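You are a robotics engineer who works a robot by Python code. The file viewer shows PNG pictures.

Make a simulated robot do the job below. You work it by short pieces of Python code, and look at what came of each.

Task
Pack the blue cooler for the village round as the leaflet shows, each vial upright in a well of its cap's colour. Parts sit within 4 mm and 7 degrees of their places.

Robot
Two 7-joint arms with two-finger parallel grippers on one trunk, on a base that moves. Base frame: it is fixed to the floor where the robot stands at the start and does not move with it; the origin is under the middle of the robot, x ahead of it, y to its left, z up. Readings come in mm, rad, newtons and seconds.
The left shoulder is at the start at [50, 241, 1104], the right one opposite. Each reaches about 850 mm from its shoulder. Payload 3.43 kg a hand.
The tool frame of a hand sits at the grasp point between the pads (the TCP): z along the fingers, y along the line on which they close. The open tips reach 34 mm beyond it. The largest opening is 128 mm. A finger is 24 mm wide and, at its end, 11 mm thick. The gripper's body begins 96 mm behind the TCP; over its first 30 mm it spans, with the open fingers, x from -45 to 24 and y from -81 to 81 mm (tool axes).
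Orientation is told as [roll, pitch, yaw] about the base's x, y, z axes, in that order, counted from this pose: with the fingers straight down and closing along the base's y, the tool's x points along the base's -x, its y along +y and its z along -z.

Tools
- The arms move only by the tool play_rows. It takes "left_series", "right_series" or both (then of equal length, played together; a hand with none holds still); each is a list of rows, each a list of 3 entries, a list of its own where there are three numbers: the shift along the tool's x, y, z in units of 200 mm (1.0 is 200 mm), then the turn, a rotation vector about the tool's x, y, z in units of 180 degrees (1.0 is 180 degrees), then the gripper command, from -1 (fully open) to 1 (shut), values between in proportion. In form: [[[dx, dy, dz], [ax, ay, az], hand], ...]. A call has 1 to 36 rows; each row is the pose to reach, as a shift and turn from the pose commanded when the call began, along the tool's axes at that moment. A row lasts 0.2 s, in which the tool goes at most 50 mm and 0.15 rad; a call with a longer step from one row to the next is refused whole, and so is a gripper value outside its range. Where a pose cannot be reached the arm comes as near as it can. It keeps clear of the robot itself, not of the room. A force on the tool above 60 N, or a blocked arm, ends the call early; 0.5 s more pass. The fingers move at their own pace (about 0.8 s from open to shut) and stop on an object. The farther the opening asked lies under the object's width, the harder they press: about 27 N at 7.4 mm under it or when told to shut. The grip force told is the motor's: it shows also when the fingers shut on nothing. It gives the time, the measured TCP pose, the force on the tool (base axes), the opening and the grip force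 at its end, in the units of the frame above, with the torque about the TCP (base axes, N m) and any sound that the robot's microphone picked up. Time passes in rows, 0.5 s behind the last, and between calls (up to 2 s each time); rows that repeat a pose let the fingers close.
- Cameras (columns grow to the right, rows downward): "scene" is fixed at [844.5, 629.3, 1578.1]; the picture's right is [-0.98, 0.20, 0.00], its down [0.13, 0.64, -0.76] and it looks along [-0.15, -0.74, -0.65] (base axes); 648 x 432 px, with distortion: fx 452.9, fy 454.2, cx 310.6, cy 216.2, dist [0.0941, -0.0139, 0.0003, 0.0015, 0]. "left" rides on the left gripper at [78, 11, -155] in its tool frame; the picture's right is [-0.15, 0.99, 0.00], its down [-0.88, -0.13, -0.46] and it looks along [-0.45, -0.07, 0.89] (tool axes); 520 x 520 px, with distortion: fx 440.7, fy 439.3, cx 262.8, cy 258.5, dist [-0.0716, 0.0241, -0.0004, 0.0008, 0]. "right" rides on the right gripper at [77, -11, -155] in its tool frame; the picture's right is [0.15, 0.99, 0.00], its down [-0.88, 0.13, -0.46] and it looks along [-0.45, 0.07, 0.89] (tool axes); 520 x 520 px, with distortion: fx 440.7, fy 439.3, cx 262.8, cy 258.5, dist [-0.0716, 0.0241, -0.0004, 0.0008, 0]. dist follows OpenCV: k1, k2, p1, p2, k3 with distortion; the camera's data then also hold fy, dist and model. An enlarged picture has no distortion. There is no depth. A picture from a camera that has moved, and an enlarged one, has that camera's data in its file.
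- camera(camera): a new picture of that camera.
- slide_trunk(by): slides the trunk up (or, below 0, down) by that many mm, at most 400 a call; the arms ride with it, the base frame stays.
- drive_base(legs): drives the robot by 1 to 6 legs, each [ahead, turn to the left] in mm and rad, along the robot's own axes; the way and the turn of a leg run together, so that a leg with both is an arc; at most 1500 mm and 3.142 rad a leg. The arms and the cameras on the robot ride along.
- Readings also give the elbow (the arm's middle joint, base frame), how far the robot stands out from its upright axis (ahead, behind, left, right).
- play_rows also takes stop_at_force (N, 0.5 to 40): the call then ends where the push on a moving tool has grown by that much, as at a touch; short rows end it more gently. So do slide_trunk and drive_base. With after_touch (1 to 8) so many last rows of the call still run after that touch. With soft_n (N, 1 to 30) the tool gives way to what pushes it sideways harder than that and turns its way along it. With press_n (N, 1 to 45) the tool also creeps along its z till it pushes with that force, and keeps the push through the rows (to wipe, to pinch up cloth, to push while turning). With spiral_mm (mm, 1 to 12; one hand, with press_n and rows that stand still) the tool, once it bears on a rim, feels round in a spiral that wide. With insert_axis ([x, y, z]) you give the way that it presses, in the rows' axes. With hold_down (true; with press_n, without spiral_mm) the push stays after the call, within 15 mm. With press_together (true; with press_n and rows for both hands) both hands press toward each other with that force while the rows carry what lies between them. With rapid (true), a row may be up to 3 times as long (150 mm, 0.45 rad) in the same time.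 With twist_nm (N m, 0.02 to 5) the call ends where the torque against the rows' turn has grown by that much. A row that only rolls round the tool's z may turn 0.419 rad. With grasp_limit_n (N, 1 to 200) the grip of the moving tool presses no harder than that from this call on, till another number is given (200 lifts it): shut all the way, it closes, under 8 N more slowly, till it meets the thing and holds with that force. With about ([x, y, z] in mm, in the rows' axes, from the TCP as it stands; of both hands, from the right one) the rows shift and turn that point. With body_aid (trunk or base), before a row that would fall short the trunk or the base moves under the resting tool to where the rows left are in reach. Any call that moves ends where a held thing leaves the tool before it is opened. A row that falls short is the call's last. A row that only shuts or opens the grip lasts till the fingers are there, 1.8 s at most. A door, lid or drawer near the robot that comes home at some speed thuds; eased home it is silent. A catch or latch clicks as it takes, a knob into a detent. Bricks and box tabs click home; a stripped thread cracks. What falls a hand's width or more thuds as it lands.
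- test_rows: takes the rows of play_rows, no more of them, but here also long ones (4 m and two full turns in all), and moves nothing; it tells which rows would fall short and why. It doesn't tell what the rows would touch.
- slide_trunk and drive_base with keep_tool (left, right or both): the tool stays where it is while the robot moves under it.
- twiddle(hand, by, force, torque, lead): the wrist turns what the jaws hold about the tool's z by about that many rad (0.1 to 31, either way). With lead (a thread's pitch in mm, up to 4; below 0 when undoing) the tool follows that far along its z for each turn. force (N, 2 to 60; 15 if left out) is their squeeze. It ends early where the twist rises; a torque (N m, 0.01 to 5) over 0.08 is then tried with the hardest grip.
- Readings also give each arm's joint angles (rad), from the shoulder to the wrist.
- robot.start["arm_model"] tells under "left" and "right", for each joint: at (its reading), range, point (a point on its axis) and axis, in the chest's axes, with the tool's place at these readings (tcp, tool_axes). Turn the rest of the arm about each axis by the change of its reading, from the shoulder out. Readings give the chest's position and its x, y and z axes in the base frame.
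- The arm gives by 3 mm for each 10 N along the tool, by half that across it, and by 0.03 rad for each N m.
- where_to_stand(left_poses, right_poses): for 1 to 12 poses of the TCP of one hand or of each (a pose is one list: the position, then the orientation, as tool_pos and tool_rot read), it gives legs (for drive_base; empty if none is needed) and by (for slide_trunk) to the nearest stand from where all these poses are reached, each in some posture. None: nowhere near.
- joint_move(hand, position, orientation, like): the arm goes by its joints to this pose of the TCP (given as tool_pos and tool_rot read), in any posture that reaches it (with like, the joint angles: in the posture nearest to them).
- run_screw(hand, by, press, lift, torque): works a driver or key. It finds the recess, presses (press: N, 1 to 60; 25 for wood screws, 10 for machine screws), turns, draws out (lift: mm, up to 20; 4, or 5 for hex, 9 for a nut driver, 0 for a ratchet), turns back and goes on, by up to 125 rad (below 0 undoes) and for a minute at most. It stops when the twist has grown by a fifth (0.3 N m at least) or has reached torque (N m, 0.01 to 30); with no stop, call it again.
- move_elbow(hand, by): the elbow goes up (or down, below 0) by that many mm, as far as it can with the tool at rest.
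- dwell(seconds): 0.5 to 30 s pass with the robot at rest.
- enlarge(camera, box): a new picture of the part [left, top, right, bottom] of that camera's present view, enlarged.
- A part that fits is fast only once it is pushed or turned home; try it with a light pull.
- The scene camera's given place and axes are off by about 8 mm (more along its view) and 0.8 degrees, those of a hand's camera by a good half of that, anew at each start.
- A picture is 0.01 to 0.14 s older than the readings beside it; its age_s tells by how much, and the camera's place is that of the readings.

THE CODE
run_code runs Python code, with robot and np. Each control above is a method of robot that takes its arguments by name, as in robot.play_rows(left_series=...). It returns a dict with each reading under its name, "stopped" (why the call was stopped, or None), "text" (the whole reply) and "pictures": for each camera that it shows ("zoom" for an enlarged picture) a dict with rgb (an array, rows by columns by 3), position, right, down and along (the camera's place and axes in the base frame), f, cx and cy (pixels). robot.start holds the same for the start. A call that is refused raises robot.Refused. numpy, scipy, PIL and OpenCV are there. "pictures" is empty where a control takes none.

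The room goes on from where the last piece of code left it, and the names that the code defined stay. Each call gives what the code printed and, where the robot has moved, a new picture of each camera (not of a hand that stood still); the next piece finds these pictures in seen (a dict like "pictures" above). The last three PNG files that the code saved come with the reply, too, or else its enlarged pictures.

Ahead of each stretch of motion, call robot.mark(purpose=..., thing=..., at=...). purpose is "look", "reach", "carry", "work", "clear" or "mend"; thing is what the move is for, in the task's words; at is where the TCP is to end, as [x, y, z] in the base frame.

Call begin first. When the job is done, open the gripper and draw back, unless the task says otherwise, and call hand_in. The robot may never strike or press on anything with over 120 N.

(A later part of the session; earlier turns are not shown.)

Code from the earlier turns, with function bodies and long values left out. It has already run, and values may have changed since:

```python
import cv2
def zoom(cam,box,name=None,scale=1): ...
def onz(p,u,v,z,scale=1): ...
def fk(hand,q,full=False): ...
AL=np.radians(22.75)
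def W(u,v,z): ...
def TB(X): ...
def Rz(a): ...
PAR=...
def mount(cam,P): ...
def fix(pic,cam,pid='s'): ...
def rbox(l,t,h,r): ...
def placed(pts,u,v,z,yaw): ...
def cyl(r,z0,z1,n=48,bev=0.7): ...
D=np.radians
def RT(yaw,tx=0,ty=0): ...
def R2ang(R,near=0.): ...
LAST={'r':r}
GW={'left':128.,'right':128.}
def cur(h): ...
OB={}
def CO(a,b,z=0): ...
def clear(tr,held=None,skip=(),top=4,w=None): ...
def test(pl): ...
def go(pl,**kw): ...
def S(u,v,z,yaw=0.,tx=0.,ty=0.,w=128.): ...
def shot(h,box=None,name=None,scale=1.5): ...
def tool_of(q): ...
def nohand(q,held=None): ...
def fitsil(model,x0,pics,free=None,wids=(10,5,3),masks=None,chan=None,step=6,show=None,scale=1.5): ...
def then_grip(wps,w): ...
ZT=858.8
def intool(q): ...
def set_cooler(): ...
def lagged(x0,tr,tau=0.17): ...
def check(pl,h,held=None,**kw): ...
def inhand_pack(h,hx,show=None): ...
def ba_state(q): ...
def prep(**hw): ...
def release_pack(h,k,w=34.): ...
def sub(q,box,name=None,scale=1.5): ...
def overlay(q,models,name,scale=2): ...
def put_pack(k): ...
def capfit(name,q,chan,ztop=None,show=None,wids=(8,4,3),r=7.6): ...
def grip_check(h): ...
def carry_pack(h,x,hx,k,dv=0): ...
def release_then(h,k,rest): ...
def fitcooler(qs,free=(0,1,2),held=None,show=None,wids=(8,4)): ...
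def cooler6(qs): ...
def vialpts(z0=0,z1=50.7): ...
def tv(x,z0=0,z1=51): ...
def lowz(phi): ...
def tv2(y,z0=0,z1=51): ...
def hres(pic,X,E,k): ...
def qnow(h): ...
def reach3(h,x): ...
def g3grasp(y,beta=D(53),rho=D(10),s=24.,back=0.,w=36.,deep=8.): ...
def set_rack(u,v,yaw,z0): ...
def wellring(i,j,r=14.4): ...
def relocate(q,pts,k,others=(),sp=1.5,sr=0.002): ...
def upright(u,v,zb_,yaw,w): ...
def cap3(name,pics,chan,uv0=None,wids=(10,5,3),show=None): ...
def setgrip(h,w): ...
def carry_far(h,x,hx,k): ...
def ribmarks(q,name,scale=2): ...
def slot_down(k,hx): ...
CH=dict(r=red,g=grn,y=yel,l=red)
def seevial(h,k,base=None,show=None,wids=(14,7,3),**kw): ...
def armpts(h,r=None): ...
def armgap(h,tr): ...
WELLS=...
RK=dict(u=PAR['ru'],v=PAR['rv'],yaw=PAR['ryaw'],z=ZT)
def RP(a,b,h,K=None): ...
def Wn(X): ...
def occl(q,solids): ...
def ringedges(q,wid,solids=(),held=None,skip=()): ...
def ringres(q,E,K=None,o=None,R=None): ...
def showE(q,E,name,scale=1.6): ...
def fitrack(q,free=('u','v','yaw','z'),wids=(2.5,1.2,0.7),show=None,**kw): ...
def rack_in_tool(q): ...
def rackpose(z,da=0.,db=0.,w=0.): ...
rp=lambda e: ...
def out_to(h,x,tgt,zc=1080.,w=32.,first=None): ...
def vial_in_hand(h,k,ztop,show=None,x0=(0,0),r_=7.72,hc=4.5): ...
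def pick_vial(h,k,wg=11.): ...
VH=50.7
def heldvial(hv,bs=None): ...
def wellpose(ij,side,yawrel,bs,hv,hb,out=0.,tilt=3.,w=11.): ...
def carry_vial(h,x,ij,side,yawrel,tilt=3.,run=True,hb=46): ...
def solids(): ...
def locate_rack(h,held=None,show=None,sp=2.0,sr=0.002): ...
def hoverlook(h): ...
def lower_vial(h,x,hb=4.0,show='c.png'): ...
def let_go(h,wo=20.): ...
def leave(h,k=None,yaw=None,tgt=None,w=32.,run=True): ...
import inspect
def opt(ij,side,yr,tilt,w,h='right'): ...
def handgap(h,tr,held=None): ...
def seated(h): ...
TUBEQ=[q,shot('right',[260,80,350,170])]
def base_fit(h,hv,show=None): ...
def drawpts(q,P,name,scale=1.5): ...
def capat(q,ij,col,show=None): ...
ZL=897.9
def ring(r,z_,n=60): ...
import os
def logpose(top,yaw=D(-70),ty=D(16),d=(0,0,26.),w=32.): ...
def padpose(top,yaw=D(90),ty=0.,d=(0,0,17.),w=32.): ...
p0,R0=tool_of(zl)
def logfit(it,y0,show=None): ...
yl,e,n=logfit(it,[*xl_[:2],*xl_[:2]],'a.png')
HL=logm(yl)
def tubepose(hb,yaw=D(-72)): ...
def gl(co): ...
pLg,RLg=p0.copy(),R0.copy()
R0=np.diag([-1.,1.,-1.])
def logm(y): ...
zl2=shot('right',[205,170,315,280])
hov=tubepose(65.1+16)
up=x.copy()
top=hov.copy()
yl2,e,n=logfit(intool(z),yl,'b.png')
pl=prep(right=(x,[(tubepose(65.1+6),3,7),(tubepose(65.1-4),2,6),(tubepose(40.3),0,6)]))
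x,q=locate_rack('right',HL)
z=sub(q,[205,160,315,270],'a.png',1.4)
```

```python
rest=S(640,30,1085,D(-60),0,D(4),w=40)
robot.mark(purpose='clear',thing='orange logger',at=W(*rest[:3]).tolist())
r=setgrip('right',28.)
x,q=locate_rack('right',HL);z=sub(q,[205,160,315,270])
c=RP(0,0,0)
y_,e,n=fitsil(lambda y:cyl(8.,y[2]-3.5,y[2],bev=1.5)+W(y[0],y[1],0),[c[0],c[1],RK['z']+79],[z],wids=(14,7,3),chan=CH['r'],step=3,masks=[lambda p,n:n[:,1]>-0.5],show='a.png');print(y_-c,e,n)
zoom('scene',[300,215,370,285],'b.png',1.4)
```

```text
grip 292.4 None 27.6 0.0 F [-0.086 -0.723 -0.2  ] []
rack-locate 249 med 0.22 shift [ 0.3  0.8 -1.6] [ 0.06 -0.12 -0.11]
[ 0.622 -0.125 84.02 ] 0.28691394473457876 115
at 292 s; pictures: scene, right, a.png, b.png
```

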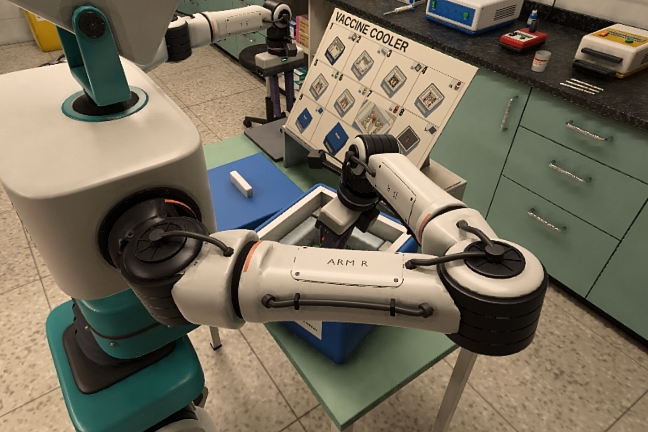

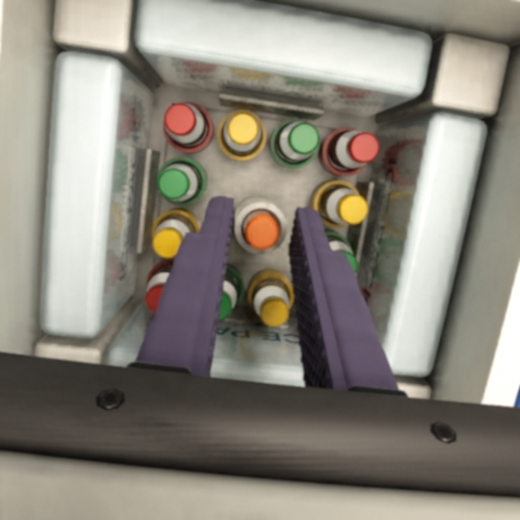

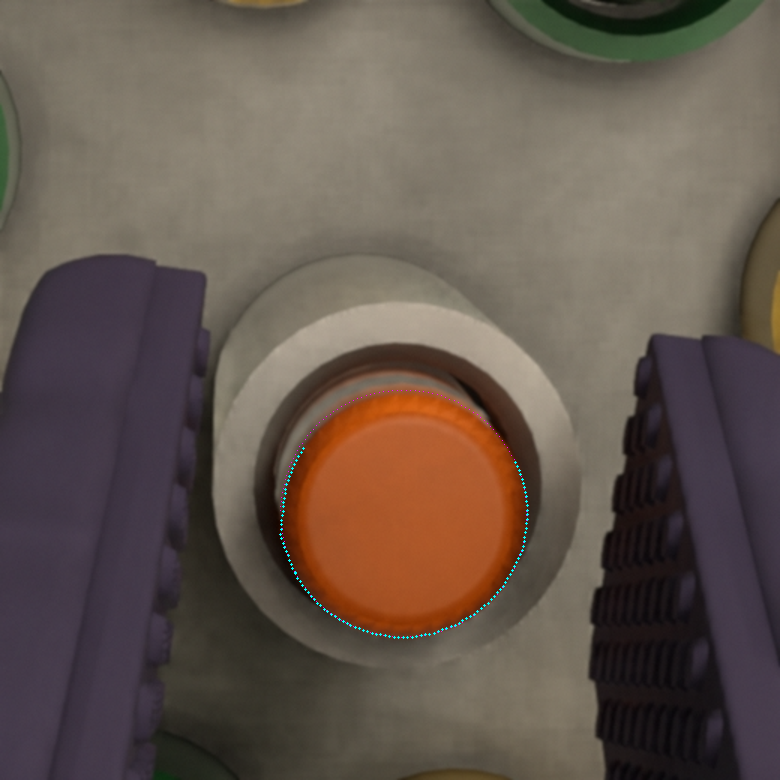

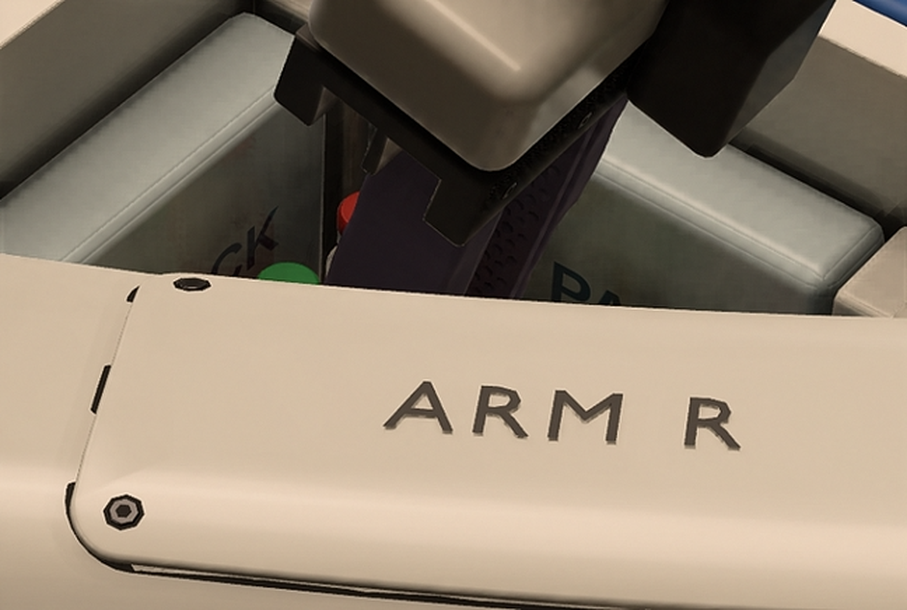

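```python
def armat(h,q_):
    r_=LAST['r'];P_,R_,pts,ax=fk(h,q_,True);Rc=np.array(r_['chest axes']).T;return TB(pts@Rc.T+np.array(r_['chest position']))
SC=TB(np.array([844.5,629.3,1578.1]))
def segd(a,b_,c_,d_):
    s=np.linspace(0,1,25)[:,None];A=a+s*(b_-a);s=np.linspace(0,1,60)[:,None];B=c_+s*(d_-c_);return np.linalg.norm(A[:,None]-B[None],axis=2).min()
def viewfree(h,x_,q_):
    pts=armat(h,q_);segs=[(pts[1],pts[3],58),(pts[3],pts[5],52),(pts[5],x_[:3]+0.4*(pts[5]-x_[:3]),70)]
    return [round(min(segd(a,b_,SC,CO(sa*124,sb*124,1035))-rad for a,b_,rad in segs)) for sa,sb in((1,1),(1,-1),(-1,1))]
def camsee(h,x_,P_):
    t_,Rm=mount(h,PAR);Rr=TB(RT(*x_[3:6]).T).T;d=(P_-x_[:3]-Rr@t_)@(Rr@Rm);return (d[:,:2]/d[:,2:]*440+260).round(0)
res_=[]
for uu in (660,700,740,780):
  for vv in (20,70,120,170):
    for zz in (1000,1060):
      for ty in (45,60):
        dv=CO(0,60,0)[:2]-[uu,vv];yw=np.arctan2(dv[1],dv[0])
        x_=S(uu,vv,zz,yw,0,D(ty),40);e,q_=reach3('right',x_)
        if e>0.3: continue
        vf=viewfree('right',x_,q_);cs=camsee('right',x_,np.array([CO(124,124,1020),CO(-124,124,1020),CO(124,-124,1020)]))
        res_.append((min(vf),uu,vv,zz,ty,round(np.degrees(yw)),vf,cs.tolist(),q_.tolist()))
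for r_ in sorted(res_,reverse=True)[:40]: print(r_)
```

```text
(11, 780, 170, 1060, 60, -113, [115, 11, 203], [[209.0, 14.0], [417.0, -40.0], [72.0, -114.0]], [2.02, 2.19, -1.81, 1.52, -0.77, 1.83, -1.58])
(11, 780, 170, 1060, 45, -113, [115, 11, 190], [[212.0, -87.0], [474.0, -186.0], [36.0, -297.0]], [1.92, 2.18, -1.66, 1.68, -0.94, 1.78, -1.47])
(11, 780, 170, 1000, 60, -113, [109, 11, 196], [[211.0, -76.0], [445.0, -115.0], [56.0, -200.0]], [1.59, 2.1, -1.91, 1.47, -0.53, 1.57, -1.95])
(11, 780, 170, 1000, 45, -113, [117, 11, 203], [[212.0, -205.0], [525.0, -299.0], [-0.0, -438.0]], [1.87, 2.2, -1.83, 1.66, -0.96, 1.64, -1.62])
(11, 780, 120, 1060, 60, -117, [122, 11, 181], [[211.0, 51.0], [420.0, -23.0], [49.0, -91.0]], [1.94, 2.31, -1.78, 1.79, -0.75, 1.65, -1.48])
(11, 780, 120, 1060, 45, -117, [103, 11, 156], [[214.0, -30.0], [474.0, -156.0], [10.0, -254.0]], [1.91, 2.29, -1.65, 1.92, -0.94, 1.66, -1.32])
(11, 780, 120, 1000, 60, -117, [119, 11, 203], [[214.0, -41.0], [450.0, -99.0], [29.0, -181.0]], [1.62, 2.23, -1.91, 1.74, -0.58, 1.42, -1.82])
(11, 780, 120, 1000, 45, -117, [122, 11, 196], [[214.0, -142.0], [526.0, -268.0], [-34.0, -395.0]], [1.84, 2.3, -1.82, 1.91, -0.98, 1.5, -1.48])
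(11, 780, 70, 1060, 60, -121, [78, 11, 153], [[217.0, 95.0], [420.0, -6.0], [22.0, -63.0]], [1.97, 2.45, -1.78, 2.04, -0.8, 1.52, -1.34])
(11, 780, 70, 1060, 45, -121, [57, 11, 121], [[221.0, 31.0], [471.0, -128.0], [-19.0, -202.0]], [1.9, 2.39, -1.64, 2.15, -0.95, 1.53, -1.16])
(11, 780, 70, 1000, 60, -121, [112, 11, 200], [[222.0, 2.0], [452.0, -83.0], [-6.0, -157.0]], [1.5, 2.33, -1.91, 1.99, -0.55, 1.19, -1.79])
(11, 780, 70, 1000, 45, -121, [89, 11, 164], [[223.0, -71.0], [525.0, -238.0], [-73.0, -343.0]], [1.67, 2.38, -1.79, 2.14, -0.94, 1.27, -1.39])
(11, 780, 20, 1060, 60, -127, [36, 11, 135], [[232.0, 144.0], [418.0, 9.0], [-12.0, -26.0]], [1.66, 2.55, -1.75, 2.28, -0.69, 1.18, -1.4])
(11, 780, 20, 1060, 45, -127, [13, 11, 96], [[236.0, 97.0], [465.0, -104.0], [-52.0, -139.0]], [1.88, 2.49, -1.63, 2.38, -0.99, 1.39, -0.98])
(11, 780, 20, 1000, 60, -127, [72, 11, 181], [[240.0, 53.0], [451.0, -70.0], [-49.0, -126.0]], [1.19, 2.37, -1.88, 2.23, -0.34, 0.87, -1.97])
(11, 780, 20, 1000, 45, -127, [49, 11, 142], [[243.0, 7.0], [520.0, -212.0], [-120.0, -277.0]], [1.73, 2.49, -1.84, 2.36, -1.07, 1.16, -1.17])
(11, 740, 170, 1060, 60, -107, [100, 11, 193], [[191.0, 17.0], [423.0, -27.0], [82.0, -116.0]], [2.01, 2.01, -1.89, 1.41, -0.72, 1.81, -1.66])
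(11, 740, 170, 1060, 45, -107, [101, 11, 186], [[191.0, -82.0], [479.0, -163.0], [47.0, -301.0]], [1.92, 2.02, -1.72, 1.57, -0.92, 1.77, -1.53])
(11, 740, 170, 1000, 60, -107, [92, 11, 182], [[190.0, -75.0], [453.0, -102.0], [67.0, -200.0]], [1.69, 1.93, -1.97, 1.36, -0.55, 1.63, -1.95])
(11, 740, 170, 1000, 45, -107, [102, 11, 193], [[185.0, -201.0], [532.0, -274.0], [14.0, -441.0]], [1.88, 2.02, -1.88, 1.56, -0.92, 1.63, -1.68])
(11, 740, 120, 1060, 60, -110, [111, 11, 172], [[188.0, 56.0], [428.0, -6.0], [60.0, -93.0]], [2.0, 2.13, -1.87, 1.68, -0.73, 1.67, -1.52])
(11, 740, 120, 1060, 45, -110, [110, 11, 148], [[188.0, -22.0], [481.0, -128.0], [23.0, -258.0]], [1.91, 2.11, -1.71, 1.82, -0.92, 1.65, -1.38])
(11, 740, 120, 1000, 60, -110, [97, 11, 184], [[187.0, -37.0], [461.0, -83.0], [41.0, -182.0]], [1.42, 2.01, -1.83, 1.63, -0.45, 1.4, -1.94])
(11, 740, 120, 1000, 45, -110, [111, 11, 190], [[181.0, -134.0], [536.0, -237.0], [-18.0, -399.0]], [1.86, 2.12, -1.87, 1.8, -0.94, 1.5, -1.53])
(11, 740, 70, 1060, 60, -114, [86, 11, 139], [[188.0, 103.0], [432.0, 16.0], [32.0, -66.0]], [1.98, 2.24, -1.86, 1.92, -0.76, 1.51, -1.39])
(11, 740, 70, 1060, 45, -114, [67, 11, 113], [[189.0, 44.0], [481.0, -94.0], [-7.0, -209.0]], [1.9, 2.18, -1.7, 2.04, -0.93, 1.51, -1.22])
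(11, 740, 70, 1000, 60, -114, [112, 11, 184], [[187.0, 10.0], [467.0, -63.0], [7.0, -160.0]], [1.56, 2.13, -1.91, 1.87, -0.56, 1.25, -1.77])
(11, 740, 70, 1000, 45, -114, [93, 11, 156], [[182.0, -57.0], [539.0, -200.0], [-57.0, -349.0]], [1.83, 2.19, -1.87, 2.02, -0.98, 1.36, -1.37])
(11, 740, 20, 1060, 60, -119, [38, 11, 112], [[195.0, 160.0], [433.0, 36.0], [-3.0, -31.0]], [2.17, 2.39, -1.92, 2.16, -0.92, 1.45, -1.15])
(11, 740, 20, 1060, 45, -119, [20, 11, 79], [[197.0, 118.0], [478.0, -62.0], [-42.0, -148.0]], [1.89, 2.25, -1.7, 2.26, -0.98, 1.37, -1.02])
(11, 740, 20, 1000, 60, -119, [68, 11, 159], [[196.0, 68.0], [471.0, -44.0], [-37.0, -130.0]], [1.15, 2.16, -1.75, 2.11, -0.33, 0.92, -1.93])
(11, 740, 20, 1000, 45, -119, [47, 11, 122], [[193.0, 32.0], [538.0, -166.0], [-107.0, -286.0]], [1.76, 2.25, -1.86, 2.24, -1.04, 1.17, -1.2])
(11, 700, 170, 1060, 60, -101, [75, 11, 168], [[173.0, 15.0], [428.0, -14.0], [95.0, -118.0]], [1.93, 1.8, -1.95, 1.25, -0.63, 1.81, -1.78])
(11, 700, 170, 1060, 45, -101, [80, 11, 173], [[170.0, -83.0], [482.0, -141.0], [64.0, -306.0]], [1.94, 1.84, -1.8, 1.43, -0.89, 1.78, -1.62])
(11, 700, 170, 1000, 60, -101, [68, 11, 162], [[170.0, -77.0], [460.0, -90.0], [82.0, -202.0]], [1.86, 1.75, -2.14, 1.2, -0.54, 1.7, -1.98])
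(11, 700, 170, 1000, 45, -101, [79, 11, 172], [[159.0, -203.0], [537.0, -252.0], [35.0, -446.0]], [1.85, 1.83, -1.93, 1.42, -0.86, 1.63, -1.77])
(11, 700, 120, 1060, 60, -103, [90, 11, 170], [[166.0, 55.0], [434.0, 11.0], [75.0, -97.0]], [1.96, 1.92, -1.94, 1.52, -0.66, 1.67, -1.63])
(11, 700, 120, 1060, 45, -103, [90, 11, 146], [[162.0, -23.0], [485.0, -101.0], [42.0, -266.0]], [1.92, 1.92, -1.78, 1.67, -0.89, 1.66, -1.47])
(11, 700, 120, 1000, 60, -103, [86, 11, 180], [[160.0, -39.0], [470.0, -67.0], [59.0, -185.0]], [1.93, 1.88, -2.12, 1.48, -0.63, 1.56, -1.82])
(11, 700, 120, 1000, 45, -103, [89, 11, 182], [[149.0, -136.0], [544.0, -208.0], [6.0, -407.0]], [1.85, 1.91, -1.92, 1.66, -0.88, 1.51, -1.62])
at 292 s; pictures: none, as the robot has not moved
```

```python
for uu,vv,zz,ty in ((700,30,1090,50),(710,40,1090,55),(720,30,1095,50)):
    dv=CO(10,60,0)[:2]-[uu,vv];yw=np.arctan2(dv[1],dv[0]);x_=S(uu,vv,zz,yw,0,D(ty),60);e,q_=reach3('right',x_)
    print(e,round(np.degrees(yw)),viewfree('right',x_,q_),camsee('right',x_,np.array([CO(124,124,1020),CO(-124,124,1020),CO(124,-124,1020),CO(124,124,1070)])).tolist(),q_)
dv=CO(10,60,0)[:2]-[710,40];rest=S(710,40,1095,np.arctan2(dv[1],dv[0]),0,D(55),60)
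x,q=locate_rack('right');zt=TB(RT(*x[3:6])[:,2]);b=x.copy();b[:3]-=zt*95
pl=prep(right=(x,[(b,35,38),(rest,0,45)]));print(clear(lagged(*pl['right']),top=4));test(pl)
```

```text
0.0 -106 [56, 11, 65] [[167.0, 152.0], [463.0, 46.0], [39.0, -87.0], [159.0, 94.0]] [ 2.1   2.01 -1.84  2.   -0.86  1.53 -1.16]
0.0 -108 [60, 11, 82] [[175.0, 156.0], [448.0, 59.0], [46.0, -53.0], [170.0, 95.0]] [ 2.1   2.08 -1.85  1.97 -0.81  1.54 -1.22]
0.0 -111 [39, 11, 67] [[184.0, 157.0], [455.0, 33.0], [27.0, -73.0], [180.0, 102.0]] [ 2.11  2.12 -1.78  2.08 -0.89  1.54 -1.07]
rack-locate 271 med 0.22 shift [ 0.6  0.6 -1.2] [ 0.07 -0.31 -0.31]
[('tube', (5.9, 0, 'hand')), ('vy1', (21.4, 0, 'hand')), ('vg2', (23.0, 30, 'hand')), ('vg1', (24.6, 30, 'hand'))]
rows 12 | every row is in reach
at 292 s; pictures: scene, 691_zoom.png
```

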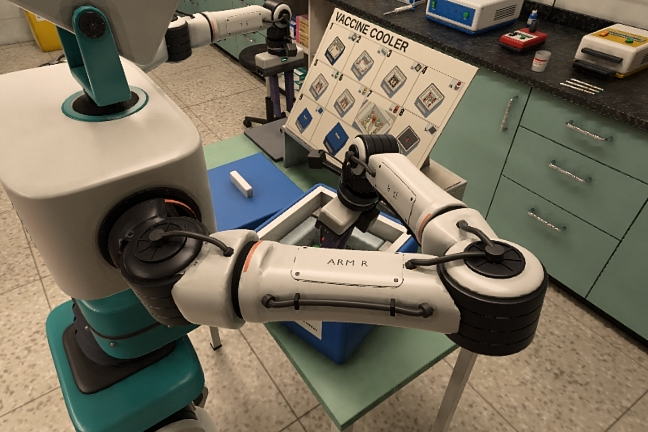

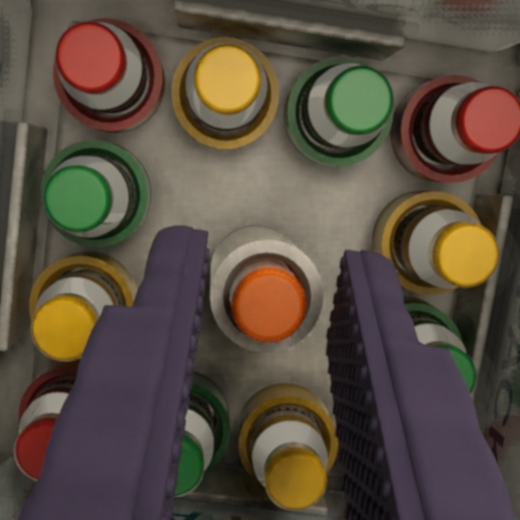

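```python
rest[6]=128
pl=prep(right=(x,[(b,35,38),(rest,0,45)]));c=clear(lagged(*pl['right']),top=4);print(c);assert c[0][1][0]>4
robot.mark(purpose='clear',thing='orange logger',at=W(*rest[:3]).tolist())
r=go(pl)
zs=fix(zoom('scene',[280,215,380,305],'a.png',1.7),'scene')
```

```text
[('tube', (5.9, 0, 'hand')), ('vy1', (21.4, 0, 'hand')), ('vg2', (23.0, 30, 'hand')), ('vg1', (24.6, 30, 'hand'))]
stopped: None ['time: 295.3', "right joints allow a turn about the tool's z of: [5.585, -1.92]", 'stops so far: 1, the hardest at 63 N']
right at [ 707.62    38.447 1097.1   -108.425    0.46    55.234] err [-2.38  -1.553  2.1   -0.361  0.46   0.234] F [0.717 0.675 0.4  ] M [0.012 0.028 0.01 ] w 128.0 0.1 q [1.84, 2.025, -1.696, 1.958, -0.709, 1.445, -1.286]
at 295 s; pictures: scene, right, a.png
```

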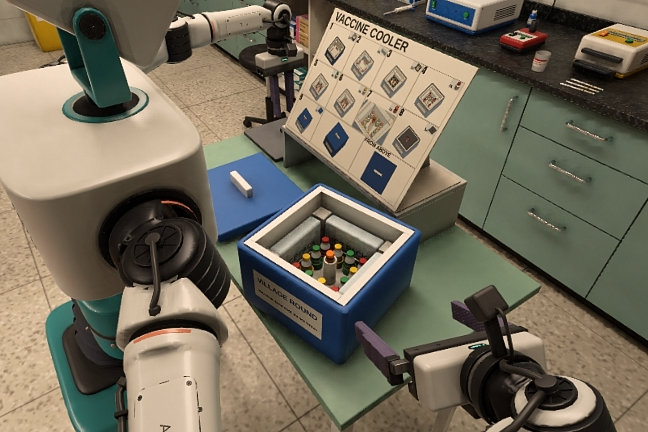

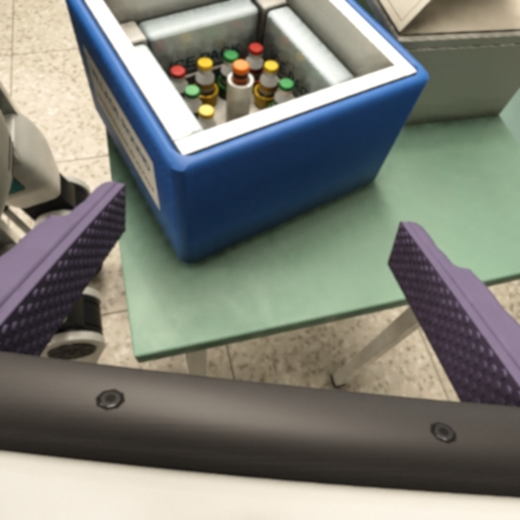

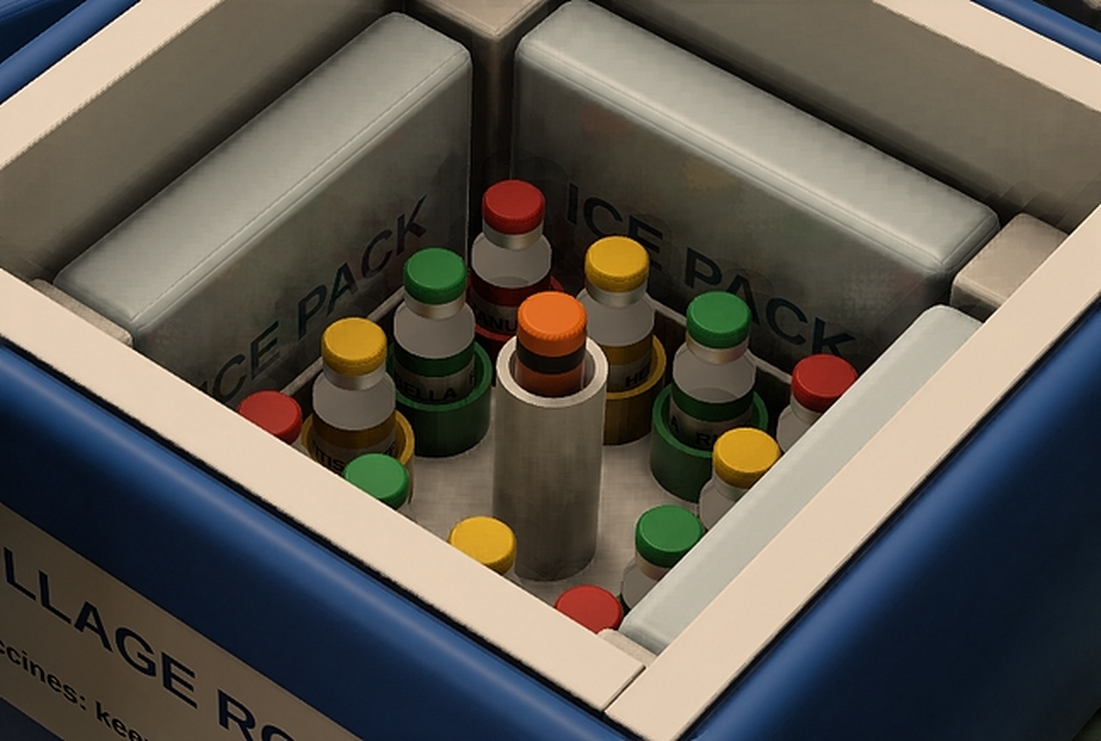

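```python
ztop=RK['z']+3+VH
for ij,col in WELLS.items():
    c=RP(ij[0]*15.5,ij[1]*15.5,0)
    try:
        y_,e,n=fitsil(lambda y:cyl(7.7,ztop-4.5,ztop)+W(y[0],y[1],0),[c[0],c[1]],[zs],wids=(8,5,3),chan=CH[col],step=3);print(ij,col,(y_-c[:2]).round(1),round(e,2),n)
    except Exception as e_: print(ij,'hidden')
overlay(zs,[cyl(7.7,ztop-4.5,ztop)+W(*RP(i*15.5,j*15.5,0)[:2],0) for i,j in WELLS]+[cyl(8,RK['z']+75,RK['z']+81.5,bev=1.5)+W(*RP(0,0,0)[:2],0),cyl(13,RK['z']+65,RK['z']+65.1,bev=.01)+W(*RP(0,0,0)[:2],0)],'a.png',1.7)
```

```text
(3, 3) r [-0.9 -1.5] 0.22 22
(3, -3) r [-1.2 -2.9] 0.19 24
(-3, 3) r [-1.9 -1.5] 0.16 29
(-3, -3) r [-2.5 -3.3] 0.25 37
(3, 1) y [-2.  -1.8] 0.22 27
(1, -3) y [-1.7 -2.8] 0.24 39
(-3, -1) y [-2.9 -2.1] 0.24 38
(-1, 3) y [-1.1 -1.9] 0.14 31
(3, -1) g [-1.9 -2. ] 0.24 27
(-1, -3) g [-1.9 -2.8] 0.25 38
(-3, 1) g [-2.8 -2.6] 0.25 38
(1, 3) g [-1.1 -1.5] 0.17 33
at 295 s; pictures: a.png
```

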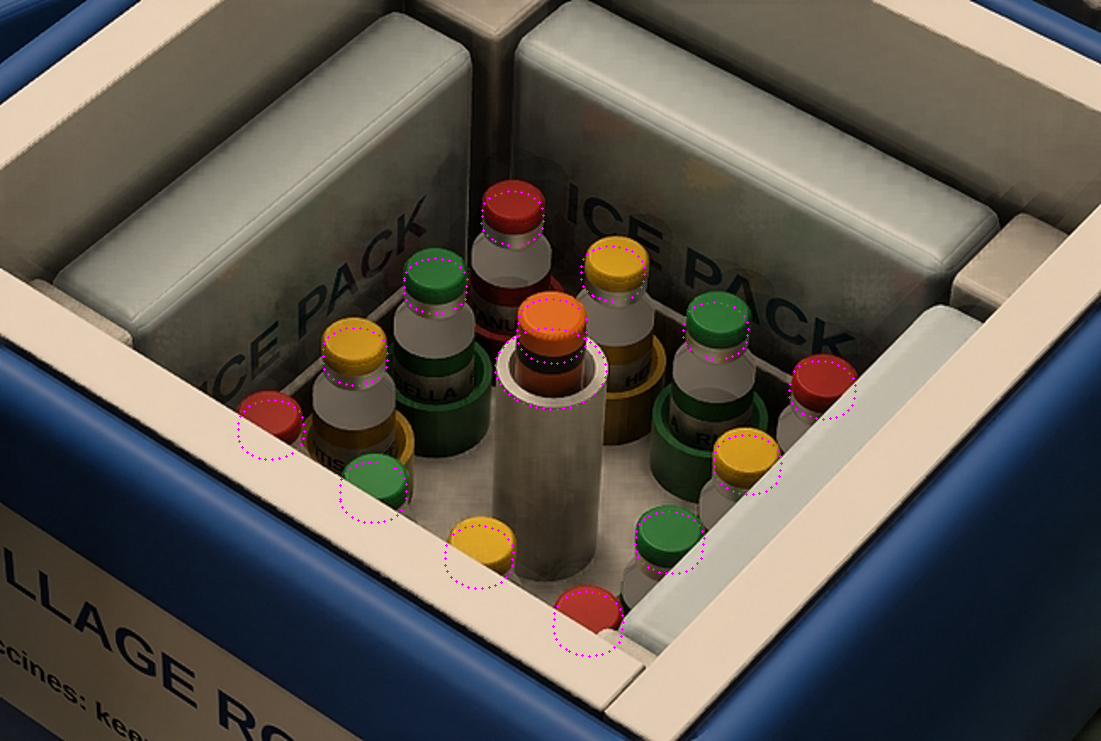

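```python
from scipy.ndimage import map_coordinates,gaussian_filter
def projW(q,P_):
    d=np.array([W(*p) for p in P_])-q['position'];a=d@q['along'];return np.c_[d@q['right']/a*q['f']+q['cx'],d@q['down']/a*q['f']+q['cy']]
from matplotlib.path import Path as _P
```

```text
Traceback (most recent call last):
  File "code158", line 4, in <module>
    from matplotlib.path import Path as _P
ModuleNotFoundError: No module named 'matplotlib'
at 295 s; pictures: none, as the robot has not moved
```

```python
from scipy.ndimage import map_coordinates,gaussian_filter,gaussian_laplace
def projW(q,P_):
    d=np.array([W(*p) for p in P_])-q['position'];a=d@q['along'];return np.c_[d@q['right']/a*q['f']+q['cx'],d@q['down']/a*q['f']+q['cy']]
Ls=[(qq,gaussian_laplace(qq['rgb'].astype(float).mean(2),1.2)) for qq in (TUBEQ[0],TUBEQ[2],TUBEQ[3])]
sc=[]
for hh_ in np.arange(30,52,0.5):
    for rr in np.arange(8,10.3,0.1):
        s_=0
        for qq,L_ in Ls:
            uv=projW(qq,ring(rr,RK['z']+hh_,72));tp=projW(qq,ring(8.3,RK['z']+63,72));ok=np.array([cv2.pointPolygonTest(tp.astype(np.float32),(float(a),float(b_)),False)>0 for a,b_ in uv])
            if ok.sum()>5: s_+=map_coordinates(L_,uv[ok].T[::-1],order=1).mean()
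        sc.append((round(s_,2),hh_,round(rr,1)))
print(sorted(sc,reverse=True)[:8])
print(sorted(os.listdir('.'))[-5:],len(os.listdir('.')))
```

```text
[(np.float64(12.8), np.float64(44.5), np.float64(8.5)), (np.float64(12.79), np.float64(45.0), np.float64(8.4)), (np.float64(12.7), np.float64(44.5), np.float64(8.4)), (np.float64(12.69), np.float64(45.5), np.float64(8.3)), (np.float64(12.59), np.float64(44.0), np.float64(8.5)), (np.float64(12.55), np.float64(44.0), np.float64(8.6)), (np.float64(12.51), np.float64(45.0), np.float64(8.3)), (np.float64(12.48), np.float64(46.0), np.float64(8.2))]
['c.png', 'leaf.png', 'now.json', 'pics', 'printed.txt'] 11
at 295 s; pictures: none, as the robot has not moved
```

```python
x=cur('left');zp=shot('left',[50,0,430,380],'a.png',1.8);zh=shot('left',[200,130,310,240],'b.png',1.5)
```

```text
at 295 s; pictures: a.png, b.png
```

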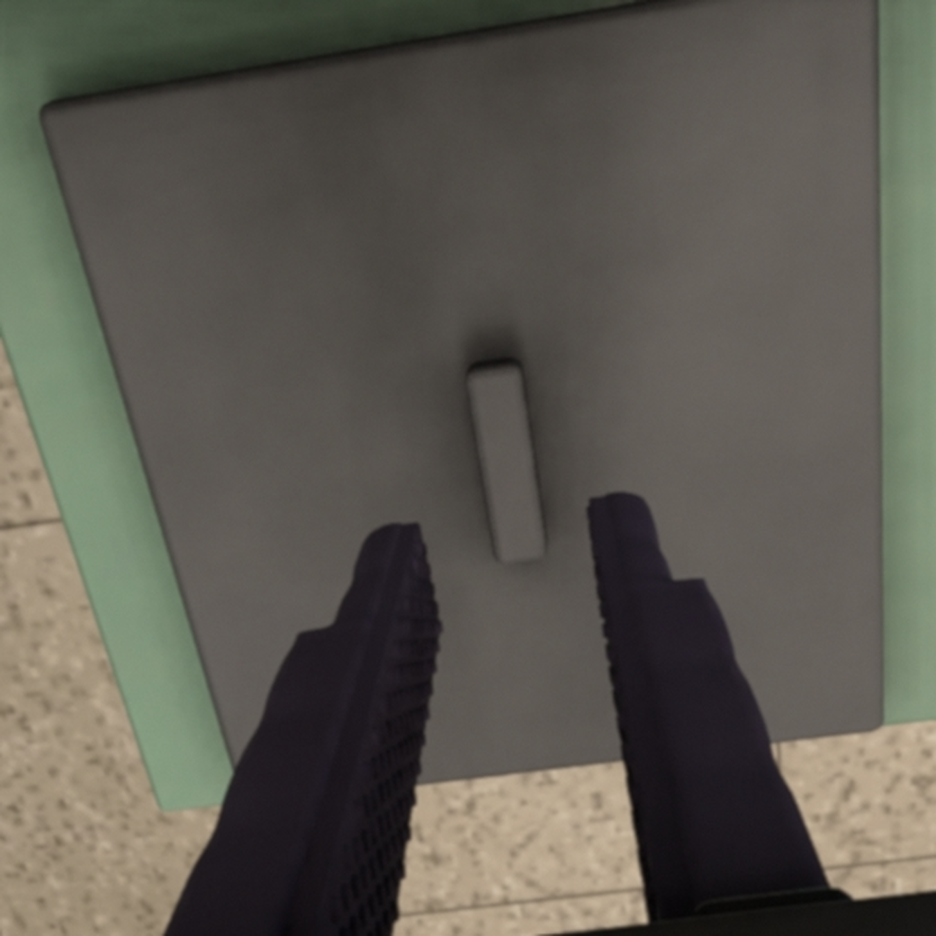

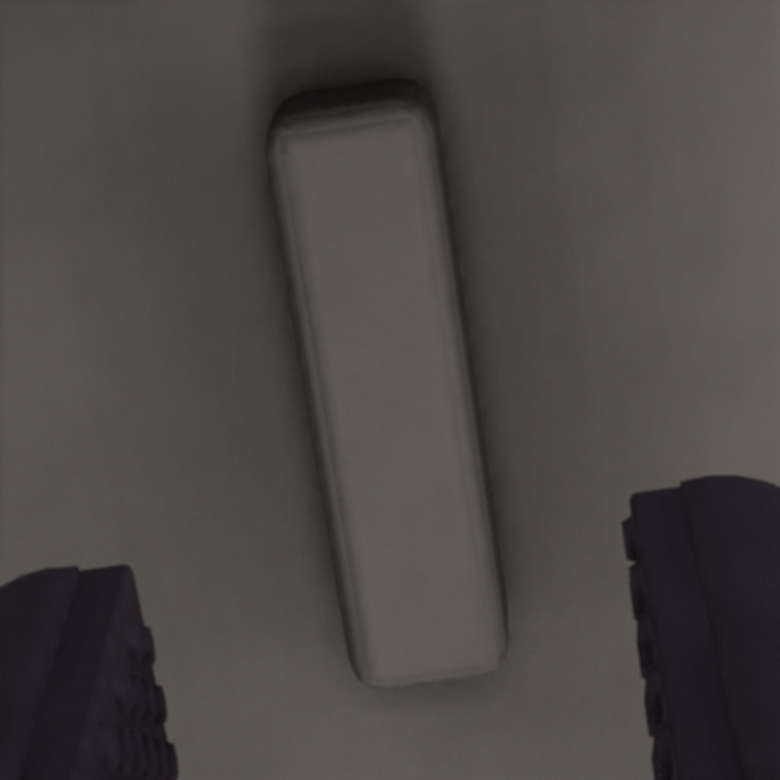

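```python
padm=lambda y:placed(rbox(y[3],y[3],y[4]-ZT,2.),y[0],y[1],(ZT+y[4])/2,y[2])
inimg=lambda f:(lambda p,n:f(p,n)&(p.min(1)>6)&(p.max(1)<513))
zsp=fix(zoom('scene',[235,110,305,175]),'scene')
for zt_ in (869,873):
    yP,e,n=fitsil(padm,[412,-791,0.015,188,zt_],[zp],free=[0,1,2,3],wids=(10,5,3),masks=[inimg(nohand(zp))],show='a.png');print(yP,e,n)
overlay(zsp,[padm(yP)],'b.png',1.6)
for zh_ in (890,893,896,899):
    pts=[onz(zh,np.array(uv)/1.5,zh_-1.5) for uv in ((268,130),(437,108),(510,668),(355,690))]
    print(zh_,[np.round(p_,1).tolist() for p_ in pts])
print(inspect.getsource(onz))
```

```text
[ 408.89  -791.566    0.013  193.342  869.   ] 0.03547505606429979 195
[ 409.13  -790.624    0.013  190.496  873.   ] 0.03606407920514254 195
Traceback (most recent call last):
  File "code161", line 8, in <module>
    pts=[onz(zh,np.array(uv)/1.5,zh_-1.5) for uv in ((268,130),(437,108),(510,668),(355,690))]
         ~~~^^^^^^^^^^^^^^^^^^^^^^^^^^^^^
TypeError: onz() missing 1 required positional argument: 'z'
at 295 s; pictures: a.png, b.png
```

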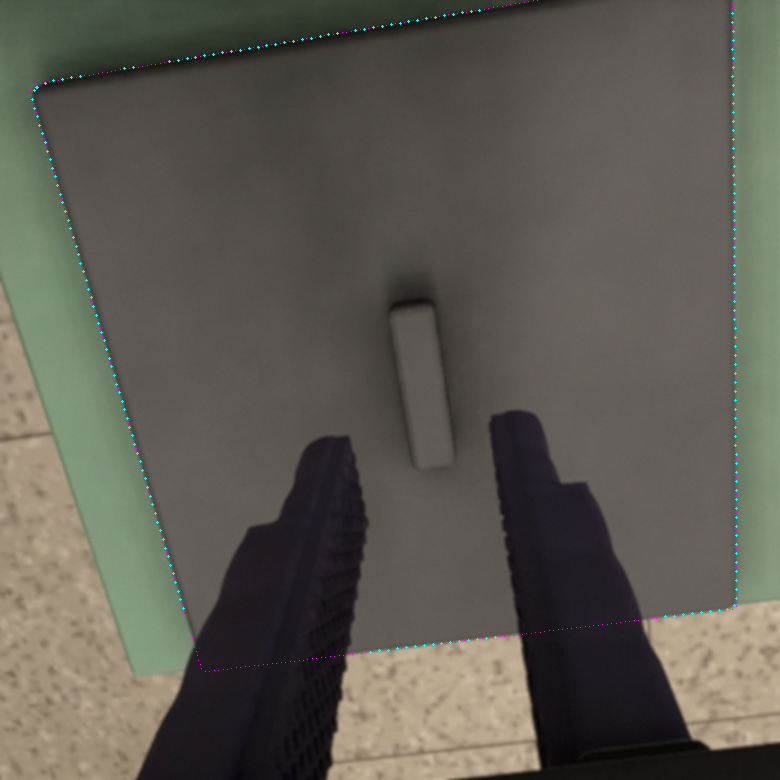

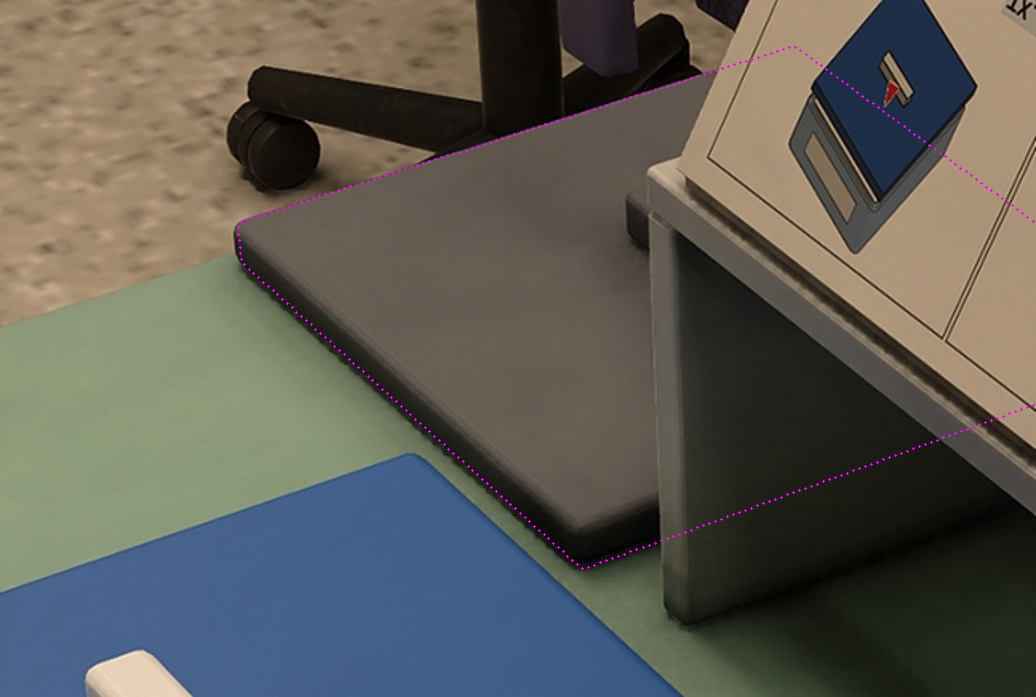

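```python
mk=lambda p,n:(p[:,0]<395)&(p.min(1)>5)
yS,e,n=fitsil(padm,[411,-790,0.013,191,872],[zsp],free=[0,1,3,4],wids=(6,4,3),masks=[mk],step=4,show='a.png',scale=1.6);print('scene',yS,e,n)
for zh_ in (887,890,893,896):
    pts=np.array([onz(zh,uv[0]/1.5,uv[1]/1.5,zh_-1.5) for uv in ((268,140),(437,118),(510,664),(353,684))])
    print(zh_,pts[:,:2].round(1).tolist(),pts.mean(0).round(1))
for uv in ((628,200),(630,238)): print([np.round(onz(zsp,uv[0]/1.6,uv[1]/1.6,z_),1).tolist() for z_ in (872,886,890,894)])
```

```text
scene [ 411.476 -788.672    0.013  190.419  874.542] 0.23732085229892164 151
887 [[668.3, -553.0], [681.0, -547.7], [699.3, -590.7], [686.7, -596.2]] [ 683.8 -571.9  885.5]
890 [[668.4, -552.5], [680.9, -547.2], [699.0, -589.7], [686.5, -595.1]] [ 683.7 -571.1  888.5]
893 [[668.4, -551.9], [680.8, -546.7], [698.7, -588.7], [686.4, -594.0]] [ 683.6 -570.3  891.5]
896 [[668.5, -551.4], [680.7, -546.2], [698.4, -587.7], [686.2, -593.0]] [ 683.5 -569.6  894.5]
[[696.0, -613.1, 872.0], [698.9, -588.6, 886.0], [699.8, -581.6, 890.0], [700.6, -574.6, 894.0]]
[[698.5, -591.7, 872.0], [701.3, -567.6, 886.0], [702.1, -560.8, 890.0], [702.9, -553.9, 894.0]]
at 295 s; pictures: a.png
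```

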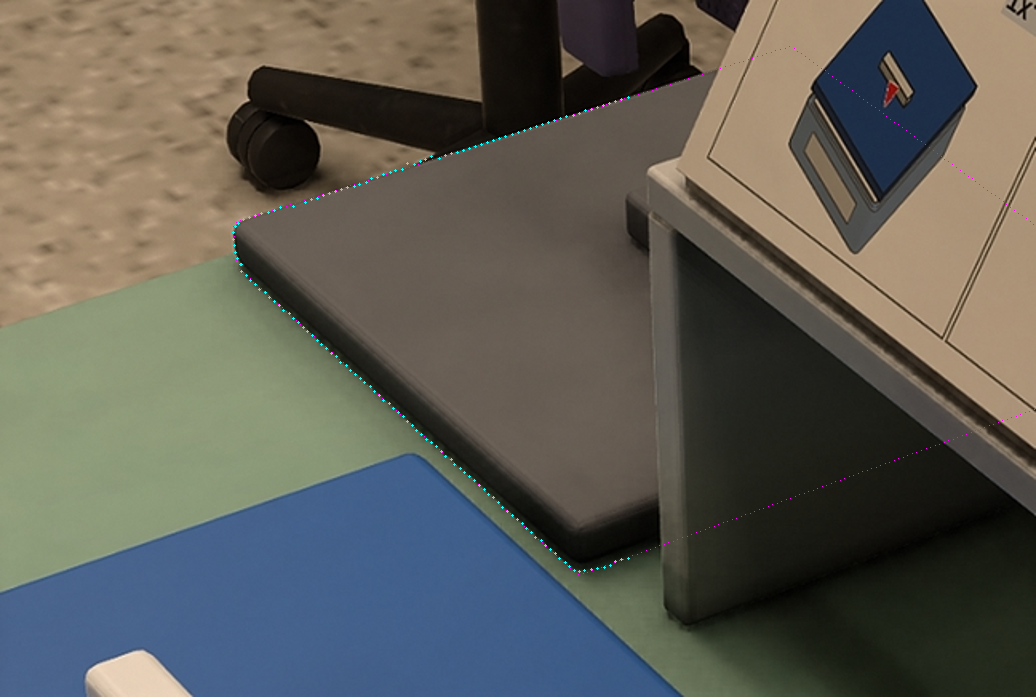

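```python
for zh_ in (887,890,893,896):
    pts=TB(np.array([onz(zh,uv[0]/1.5,uv[1]/1.5,zh_-1.5) for uv in ((268,128),(437,106),(510,666),(353,686))]))
    print(zh_,pts[:,:2].round(1).tolist(),pts.mean(0).round(1))
for uv in ((628,198),(630,238)): print([np.round(TB(onz(zsp,uv[0]/1.6,uv[1]/1.6,z_)),1).tolist() for z_ in (873,886,890,894)])
print(x)
```

```text
887 [[402.6, -767.5], [416.3, -767.5], [416.4, -815.4], [402.7, -815.5]] [ 409.5 -791.5  885.5]
890 [[402.9, -767.0], [416.5, -767.0], [416.5, -814.3], [403.0, -814.5]] [ 409.7 -790.7  888.5]
893 [[403.1, -766.5], [416.6, -766.6], [416.6, -813.3], [403.2, -813.4]] [ 409.9 -790.   891.5]
896 [[403.4, -766.1], [416.7, -766.1], [416.7, -812.3], [403.5, -812.4]] [ 410.1 -789.2  894.5]
[[405.1, -834.0, 873.0], [416.4, -814.1, 886.0], [419.8, -807.9, 890.0], [423.3, -801.8, 894.0]]
[[416.2, -814.2, 873.0], [427.2, -794.7, 886.0], [430.6, -788.7, 890.0], [434.0, -782.6, 894.0]]
[ 411.486 -798.397  976.575    1.587    0.006    0.054   32.   ]
at 295 s; pictures: none, as the robot has not moved
```

```python
x=cur('left');xp=padpose([409.6,-790.7,889],yaw=np.pi/2+0.013,ty=D(3),d=(0,0,21.),w=GW['left']);u=xp.copy();u[2]+=24;v=xp.copy();v[2]+=6
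pl=prep(left=(x,then_grip([(u,12,25),(v,0,22),(xp,0,6)],5.)));print(xp,clear(lagged(*pl['left']),skip=['padh']));test(pl)
robot.mark(purpose='reach',thing='dark grey pad',at=W(*xp[:3]).tolist())
r=go(pl);x=cur('left');zp=shot('left',[0,0,520,520],'a.png',1.5)
```

```text
[ 409.614 -791.799  909.971    1.584    0.       0.052   32.   ] [('pad', (2.4, 17, 'hand')), ('board', (12.6, 6, 'hand')), ('table', (17.4, 17, 'hand')), ('stand', (70.3, 17, 'hand'))]
rows 6 | every row is in reach
stopped: None ['time: 297.4', "left joints allow a turn about the tool's z of: [1.222, -4.538]", 'stops so far: 1, the hardest at 63 N']
left at [ 409.147 -792.801  910.8     91.013   -0.115    2.75 ] err [-0.468 -1.002  0.829  0.268 -0.115 -0.25 ] F [ 0.723 -0.086  0.3  ] M [-0.018  0.008 -0.02 ] w 13.0 21.2 q [1.438, 0.637, -1.578, 0.55, -1.504, 1.44, -1.662]
at 297 s; pictures: scene, left, a.png
```

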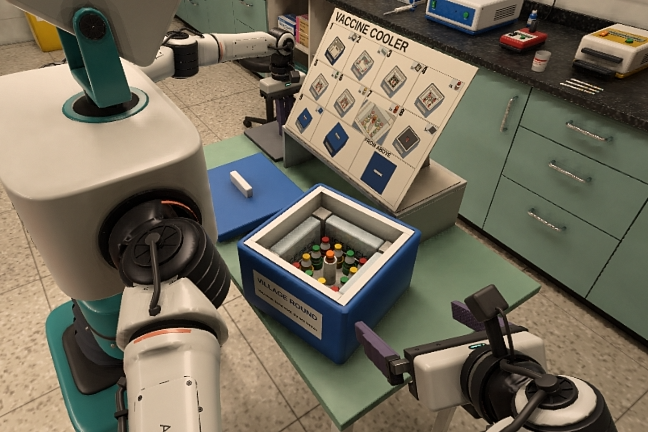

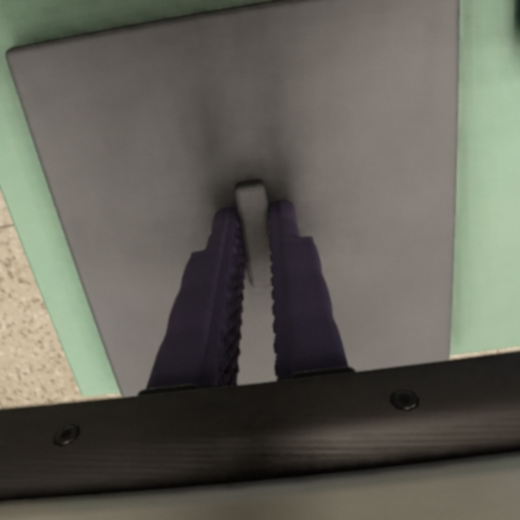

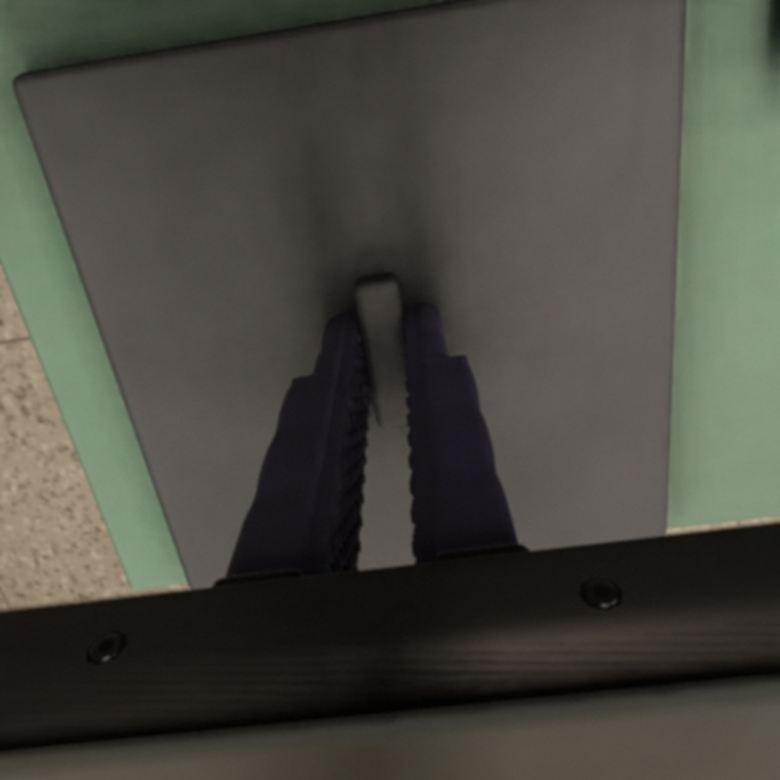

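```python
pPg,RPg=tool_of(zp)
for zt_ in (871,873,875):
    y_,e,n=fitsil(padm,[409.2,-790.7,0.013,190.5,zt_],[zp],free=[0,1,2,3],wids=(8,5,3),masks=[inimg(nohand(zp))]);print(y_,e,n,'earlier view gives',190.5-0.711*(zt_-873))
    if zt_==873: yP=y_
def gridpts(half,z0,z1,n=21):
    s=np.linspace(-half,half,n);o=[]
    for z_ in np.linspace(z0,z1,3):
        o+= [np.c_[s,np.full(n,sg*half),np.full(n,z_)] for sg in(1,-1)]+[np.c_[np.full(n,sg*half),s,np.full(n,z_)] for sg in(1,-1)]
    g_=np.array([[a,b_,z0] for a in s[::2] for b_ in s[::2]]);return np.vstack(o+[g_])
# object frame (origin: middle of the underside; axes: table axes turned by its yaw) in the tool frame
def objframe(p_,R_,u_,v_,z_,yaw): return (W(u_,v_,z_)-p_)@R_, R_.T@Rz(AL+yaw)
PO,PR_=objframe(pPg,RPg,yP[0],yP[1],ZT,yP[2]);HP=gridpts(95.5,0,14.2)@PR_.T+PO;print(PO)
def objpose(O,Ro,a,b_,z_,dyaw=0.,w=None,h='left'):
    Rw=Rz(AL+PAR['cyaw']+dyaw)@Ro.T;ang=R2ang(Rw,D(107));return np.r_[CO(a,b_,z_)-TB(Rw@O),ang,GW[h] if w is None else w]
for k_ in ('pad','padh'): OB.pop(k_,None)
hov=objpose(PO,PR_,0,0,PAR['zr']+10);print(hov,np.degrees(hov[3:6]))
x=cur('left');up=x.copy();up[2]=985;up[0]+=8;up[1]-=4
m=x.copy();m[:3]=[615,-775,1085];top=hov.copy();top[2]=1095
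pl=prep(left=(x,[(up,35,30),(m,110,42),(top,28,42),(hov,0,22)]));print(clear(lagged(*pl['left']),HP,w=13,skip=['table'],top=6),armgap('left',pl['left'][1]));test(pl)
```

```text
[ 408.537 -792.7      0.014  192.994  871.   ] 0.016300343694979347 149 earlier view gives 191.922
[ 408.653 -791.994    0.014  191.103  873.   ] 0.045787786820277177 149 earlier view gives 190.5
[ 408.787 -791.273    0.014  189.185  875.   ] 0.02353907725262161 149 earlier view gives 189.078
[-2.126 -0.294 51.779]
[ 649.249 -232.881 1071.059    1.874   -0.002    0.048    5.   ] [107.373  -0.111   2.774]
[('board', (-0.6, 69, 'held')), ('wallF', (10.4, 51, 'held')), ('wallB', (10.4, 51, 'held')), ('wallR', (10.4, 51, 'held')), ('wallL', (10.4, 51, 'held')), ('stand', (19.6, 67, 'held'))] 161
rows 23 | every row is in reach
at 297 s; pictures: scene
```

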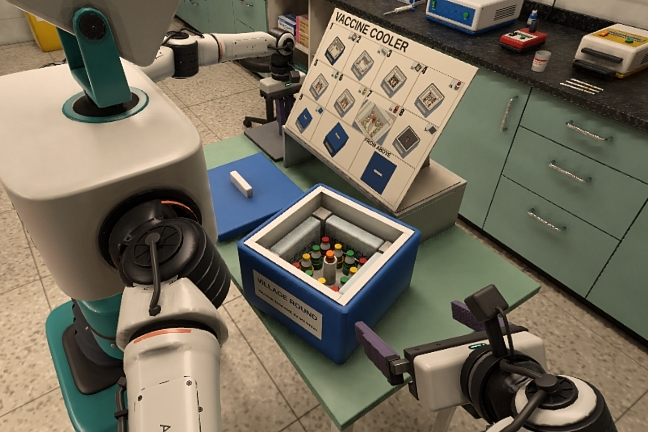

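```python
for mu,mv,bl in ((650,-795,100),(660,-805,110),(665,-800,90)):
    m=x.copy();m[:3]=[mu,mv,1092];up=x.copy();up[2]=975;up[0]+=8;up[1]-=5
    pl=prep(left=(x,[(up,35,30),(m,bl,42),(top,28,42),(hov,0,22)]));print(clear(lagged(*pl['left']),HP,w=13,skip=['table'],top=7),clear(lagged(*pl['left']),HP,w=13,skip=['table','board','wallF','wallB','wallR','wallL'],top=2));test(pl)
```

```text
[('wallF', (10.4, 53, 'held')), ('wallB', (10.4, 53, 'held')), ('wallR', (10.4, 53, 'held')), ('wallL', (10.4, 53, 'held')), ('board', (12.5, 0, 'hand')), ('lid', (24.2, 60, 'held')), ('stand', (26.6, 0, 'held'))] [('lid', (24.2, 60, 'held')), ('stand', (26.6, 0, 'held'))]
rows 24 | every row is in reach
[('wallF', (10.4, 53, 'held')), ('wallB', (10.4, 53, 'held')), ('wallR', (10.4, 53, 'held')), ('wallL', (10.4, 53, 'held')), ('board', (12.5, 0, 'hand')), ('lid', (24.1, 60, 'held')), ('stand', (26.6, 0, 'held'))] [('lid', (24.1, 60, 'held')), ('stand', (26.6, 0, 'held'))]
rows 24 | every row is in reach
[('wallF', (10.4, 53, 'held')), ('wallB', (10.4, 53, 'held')), ('wallR', (10.4, 53, 'held')), ('wallL', (10.4, 53, 'held')), ('board', (12.5, 0, 'hand')), ('lid', (24.1, 60, 'held')), ('stand', (26.6, 0, 'held'))] [('lid', (24.1, 60, 'held')), ('stand', (26.6, 0, 'held'))]
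rows 24 | every row is in reach
at 297 s; pictures: scene
```

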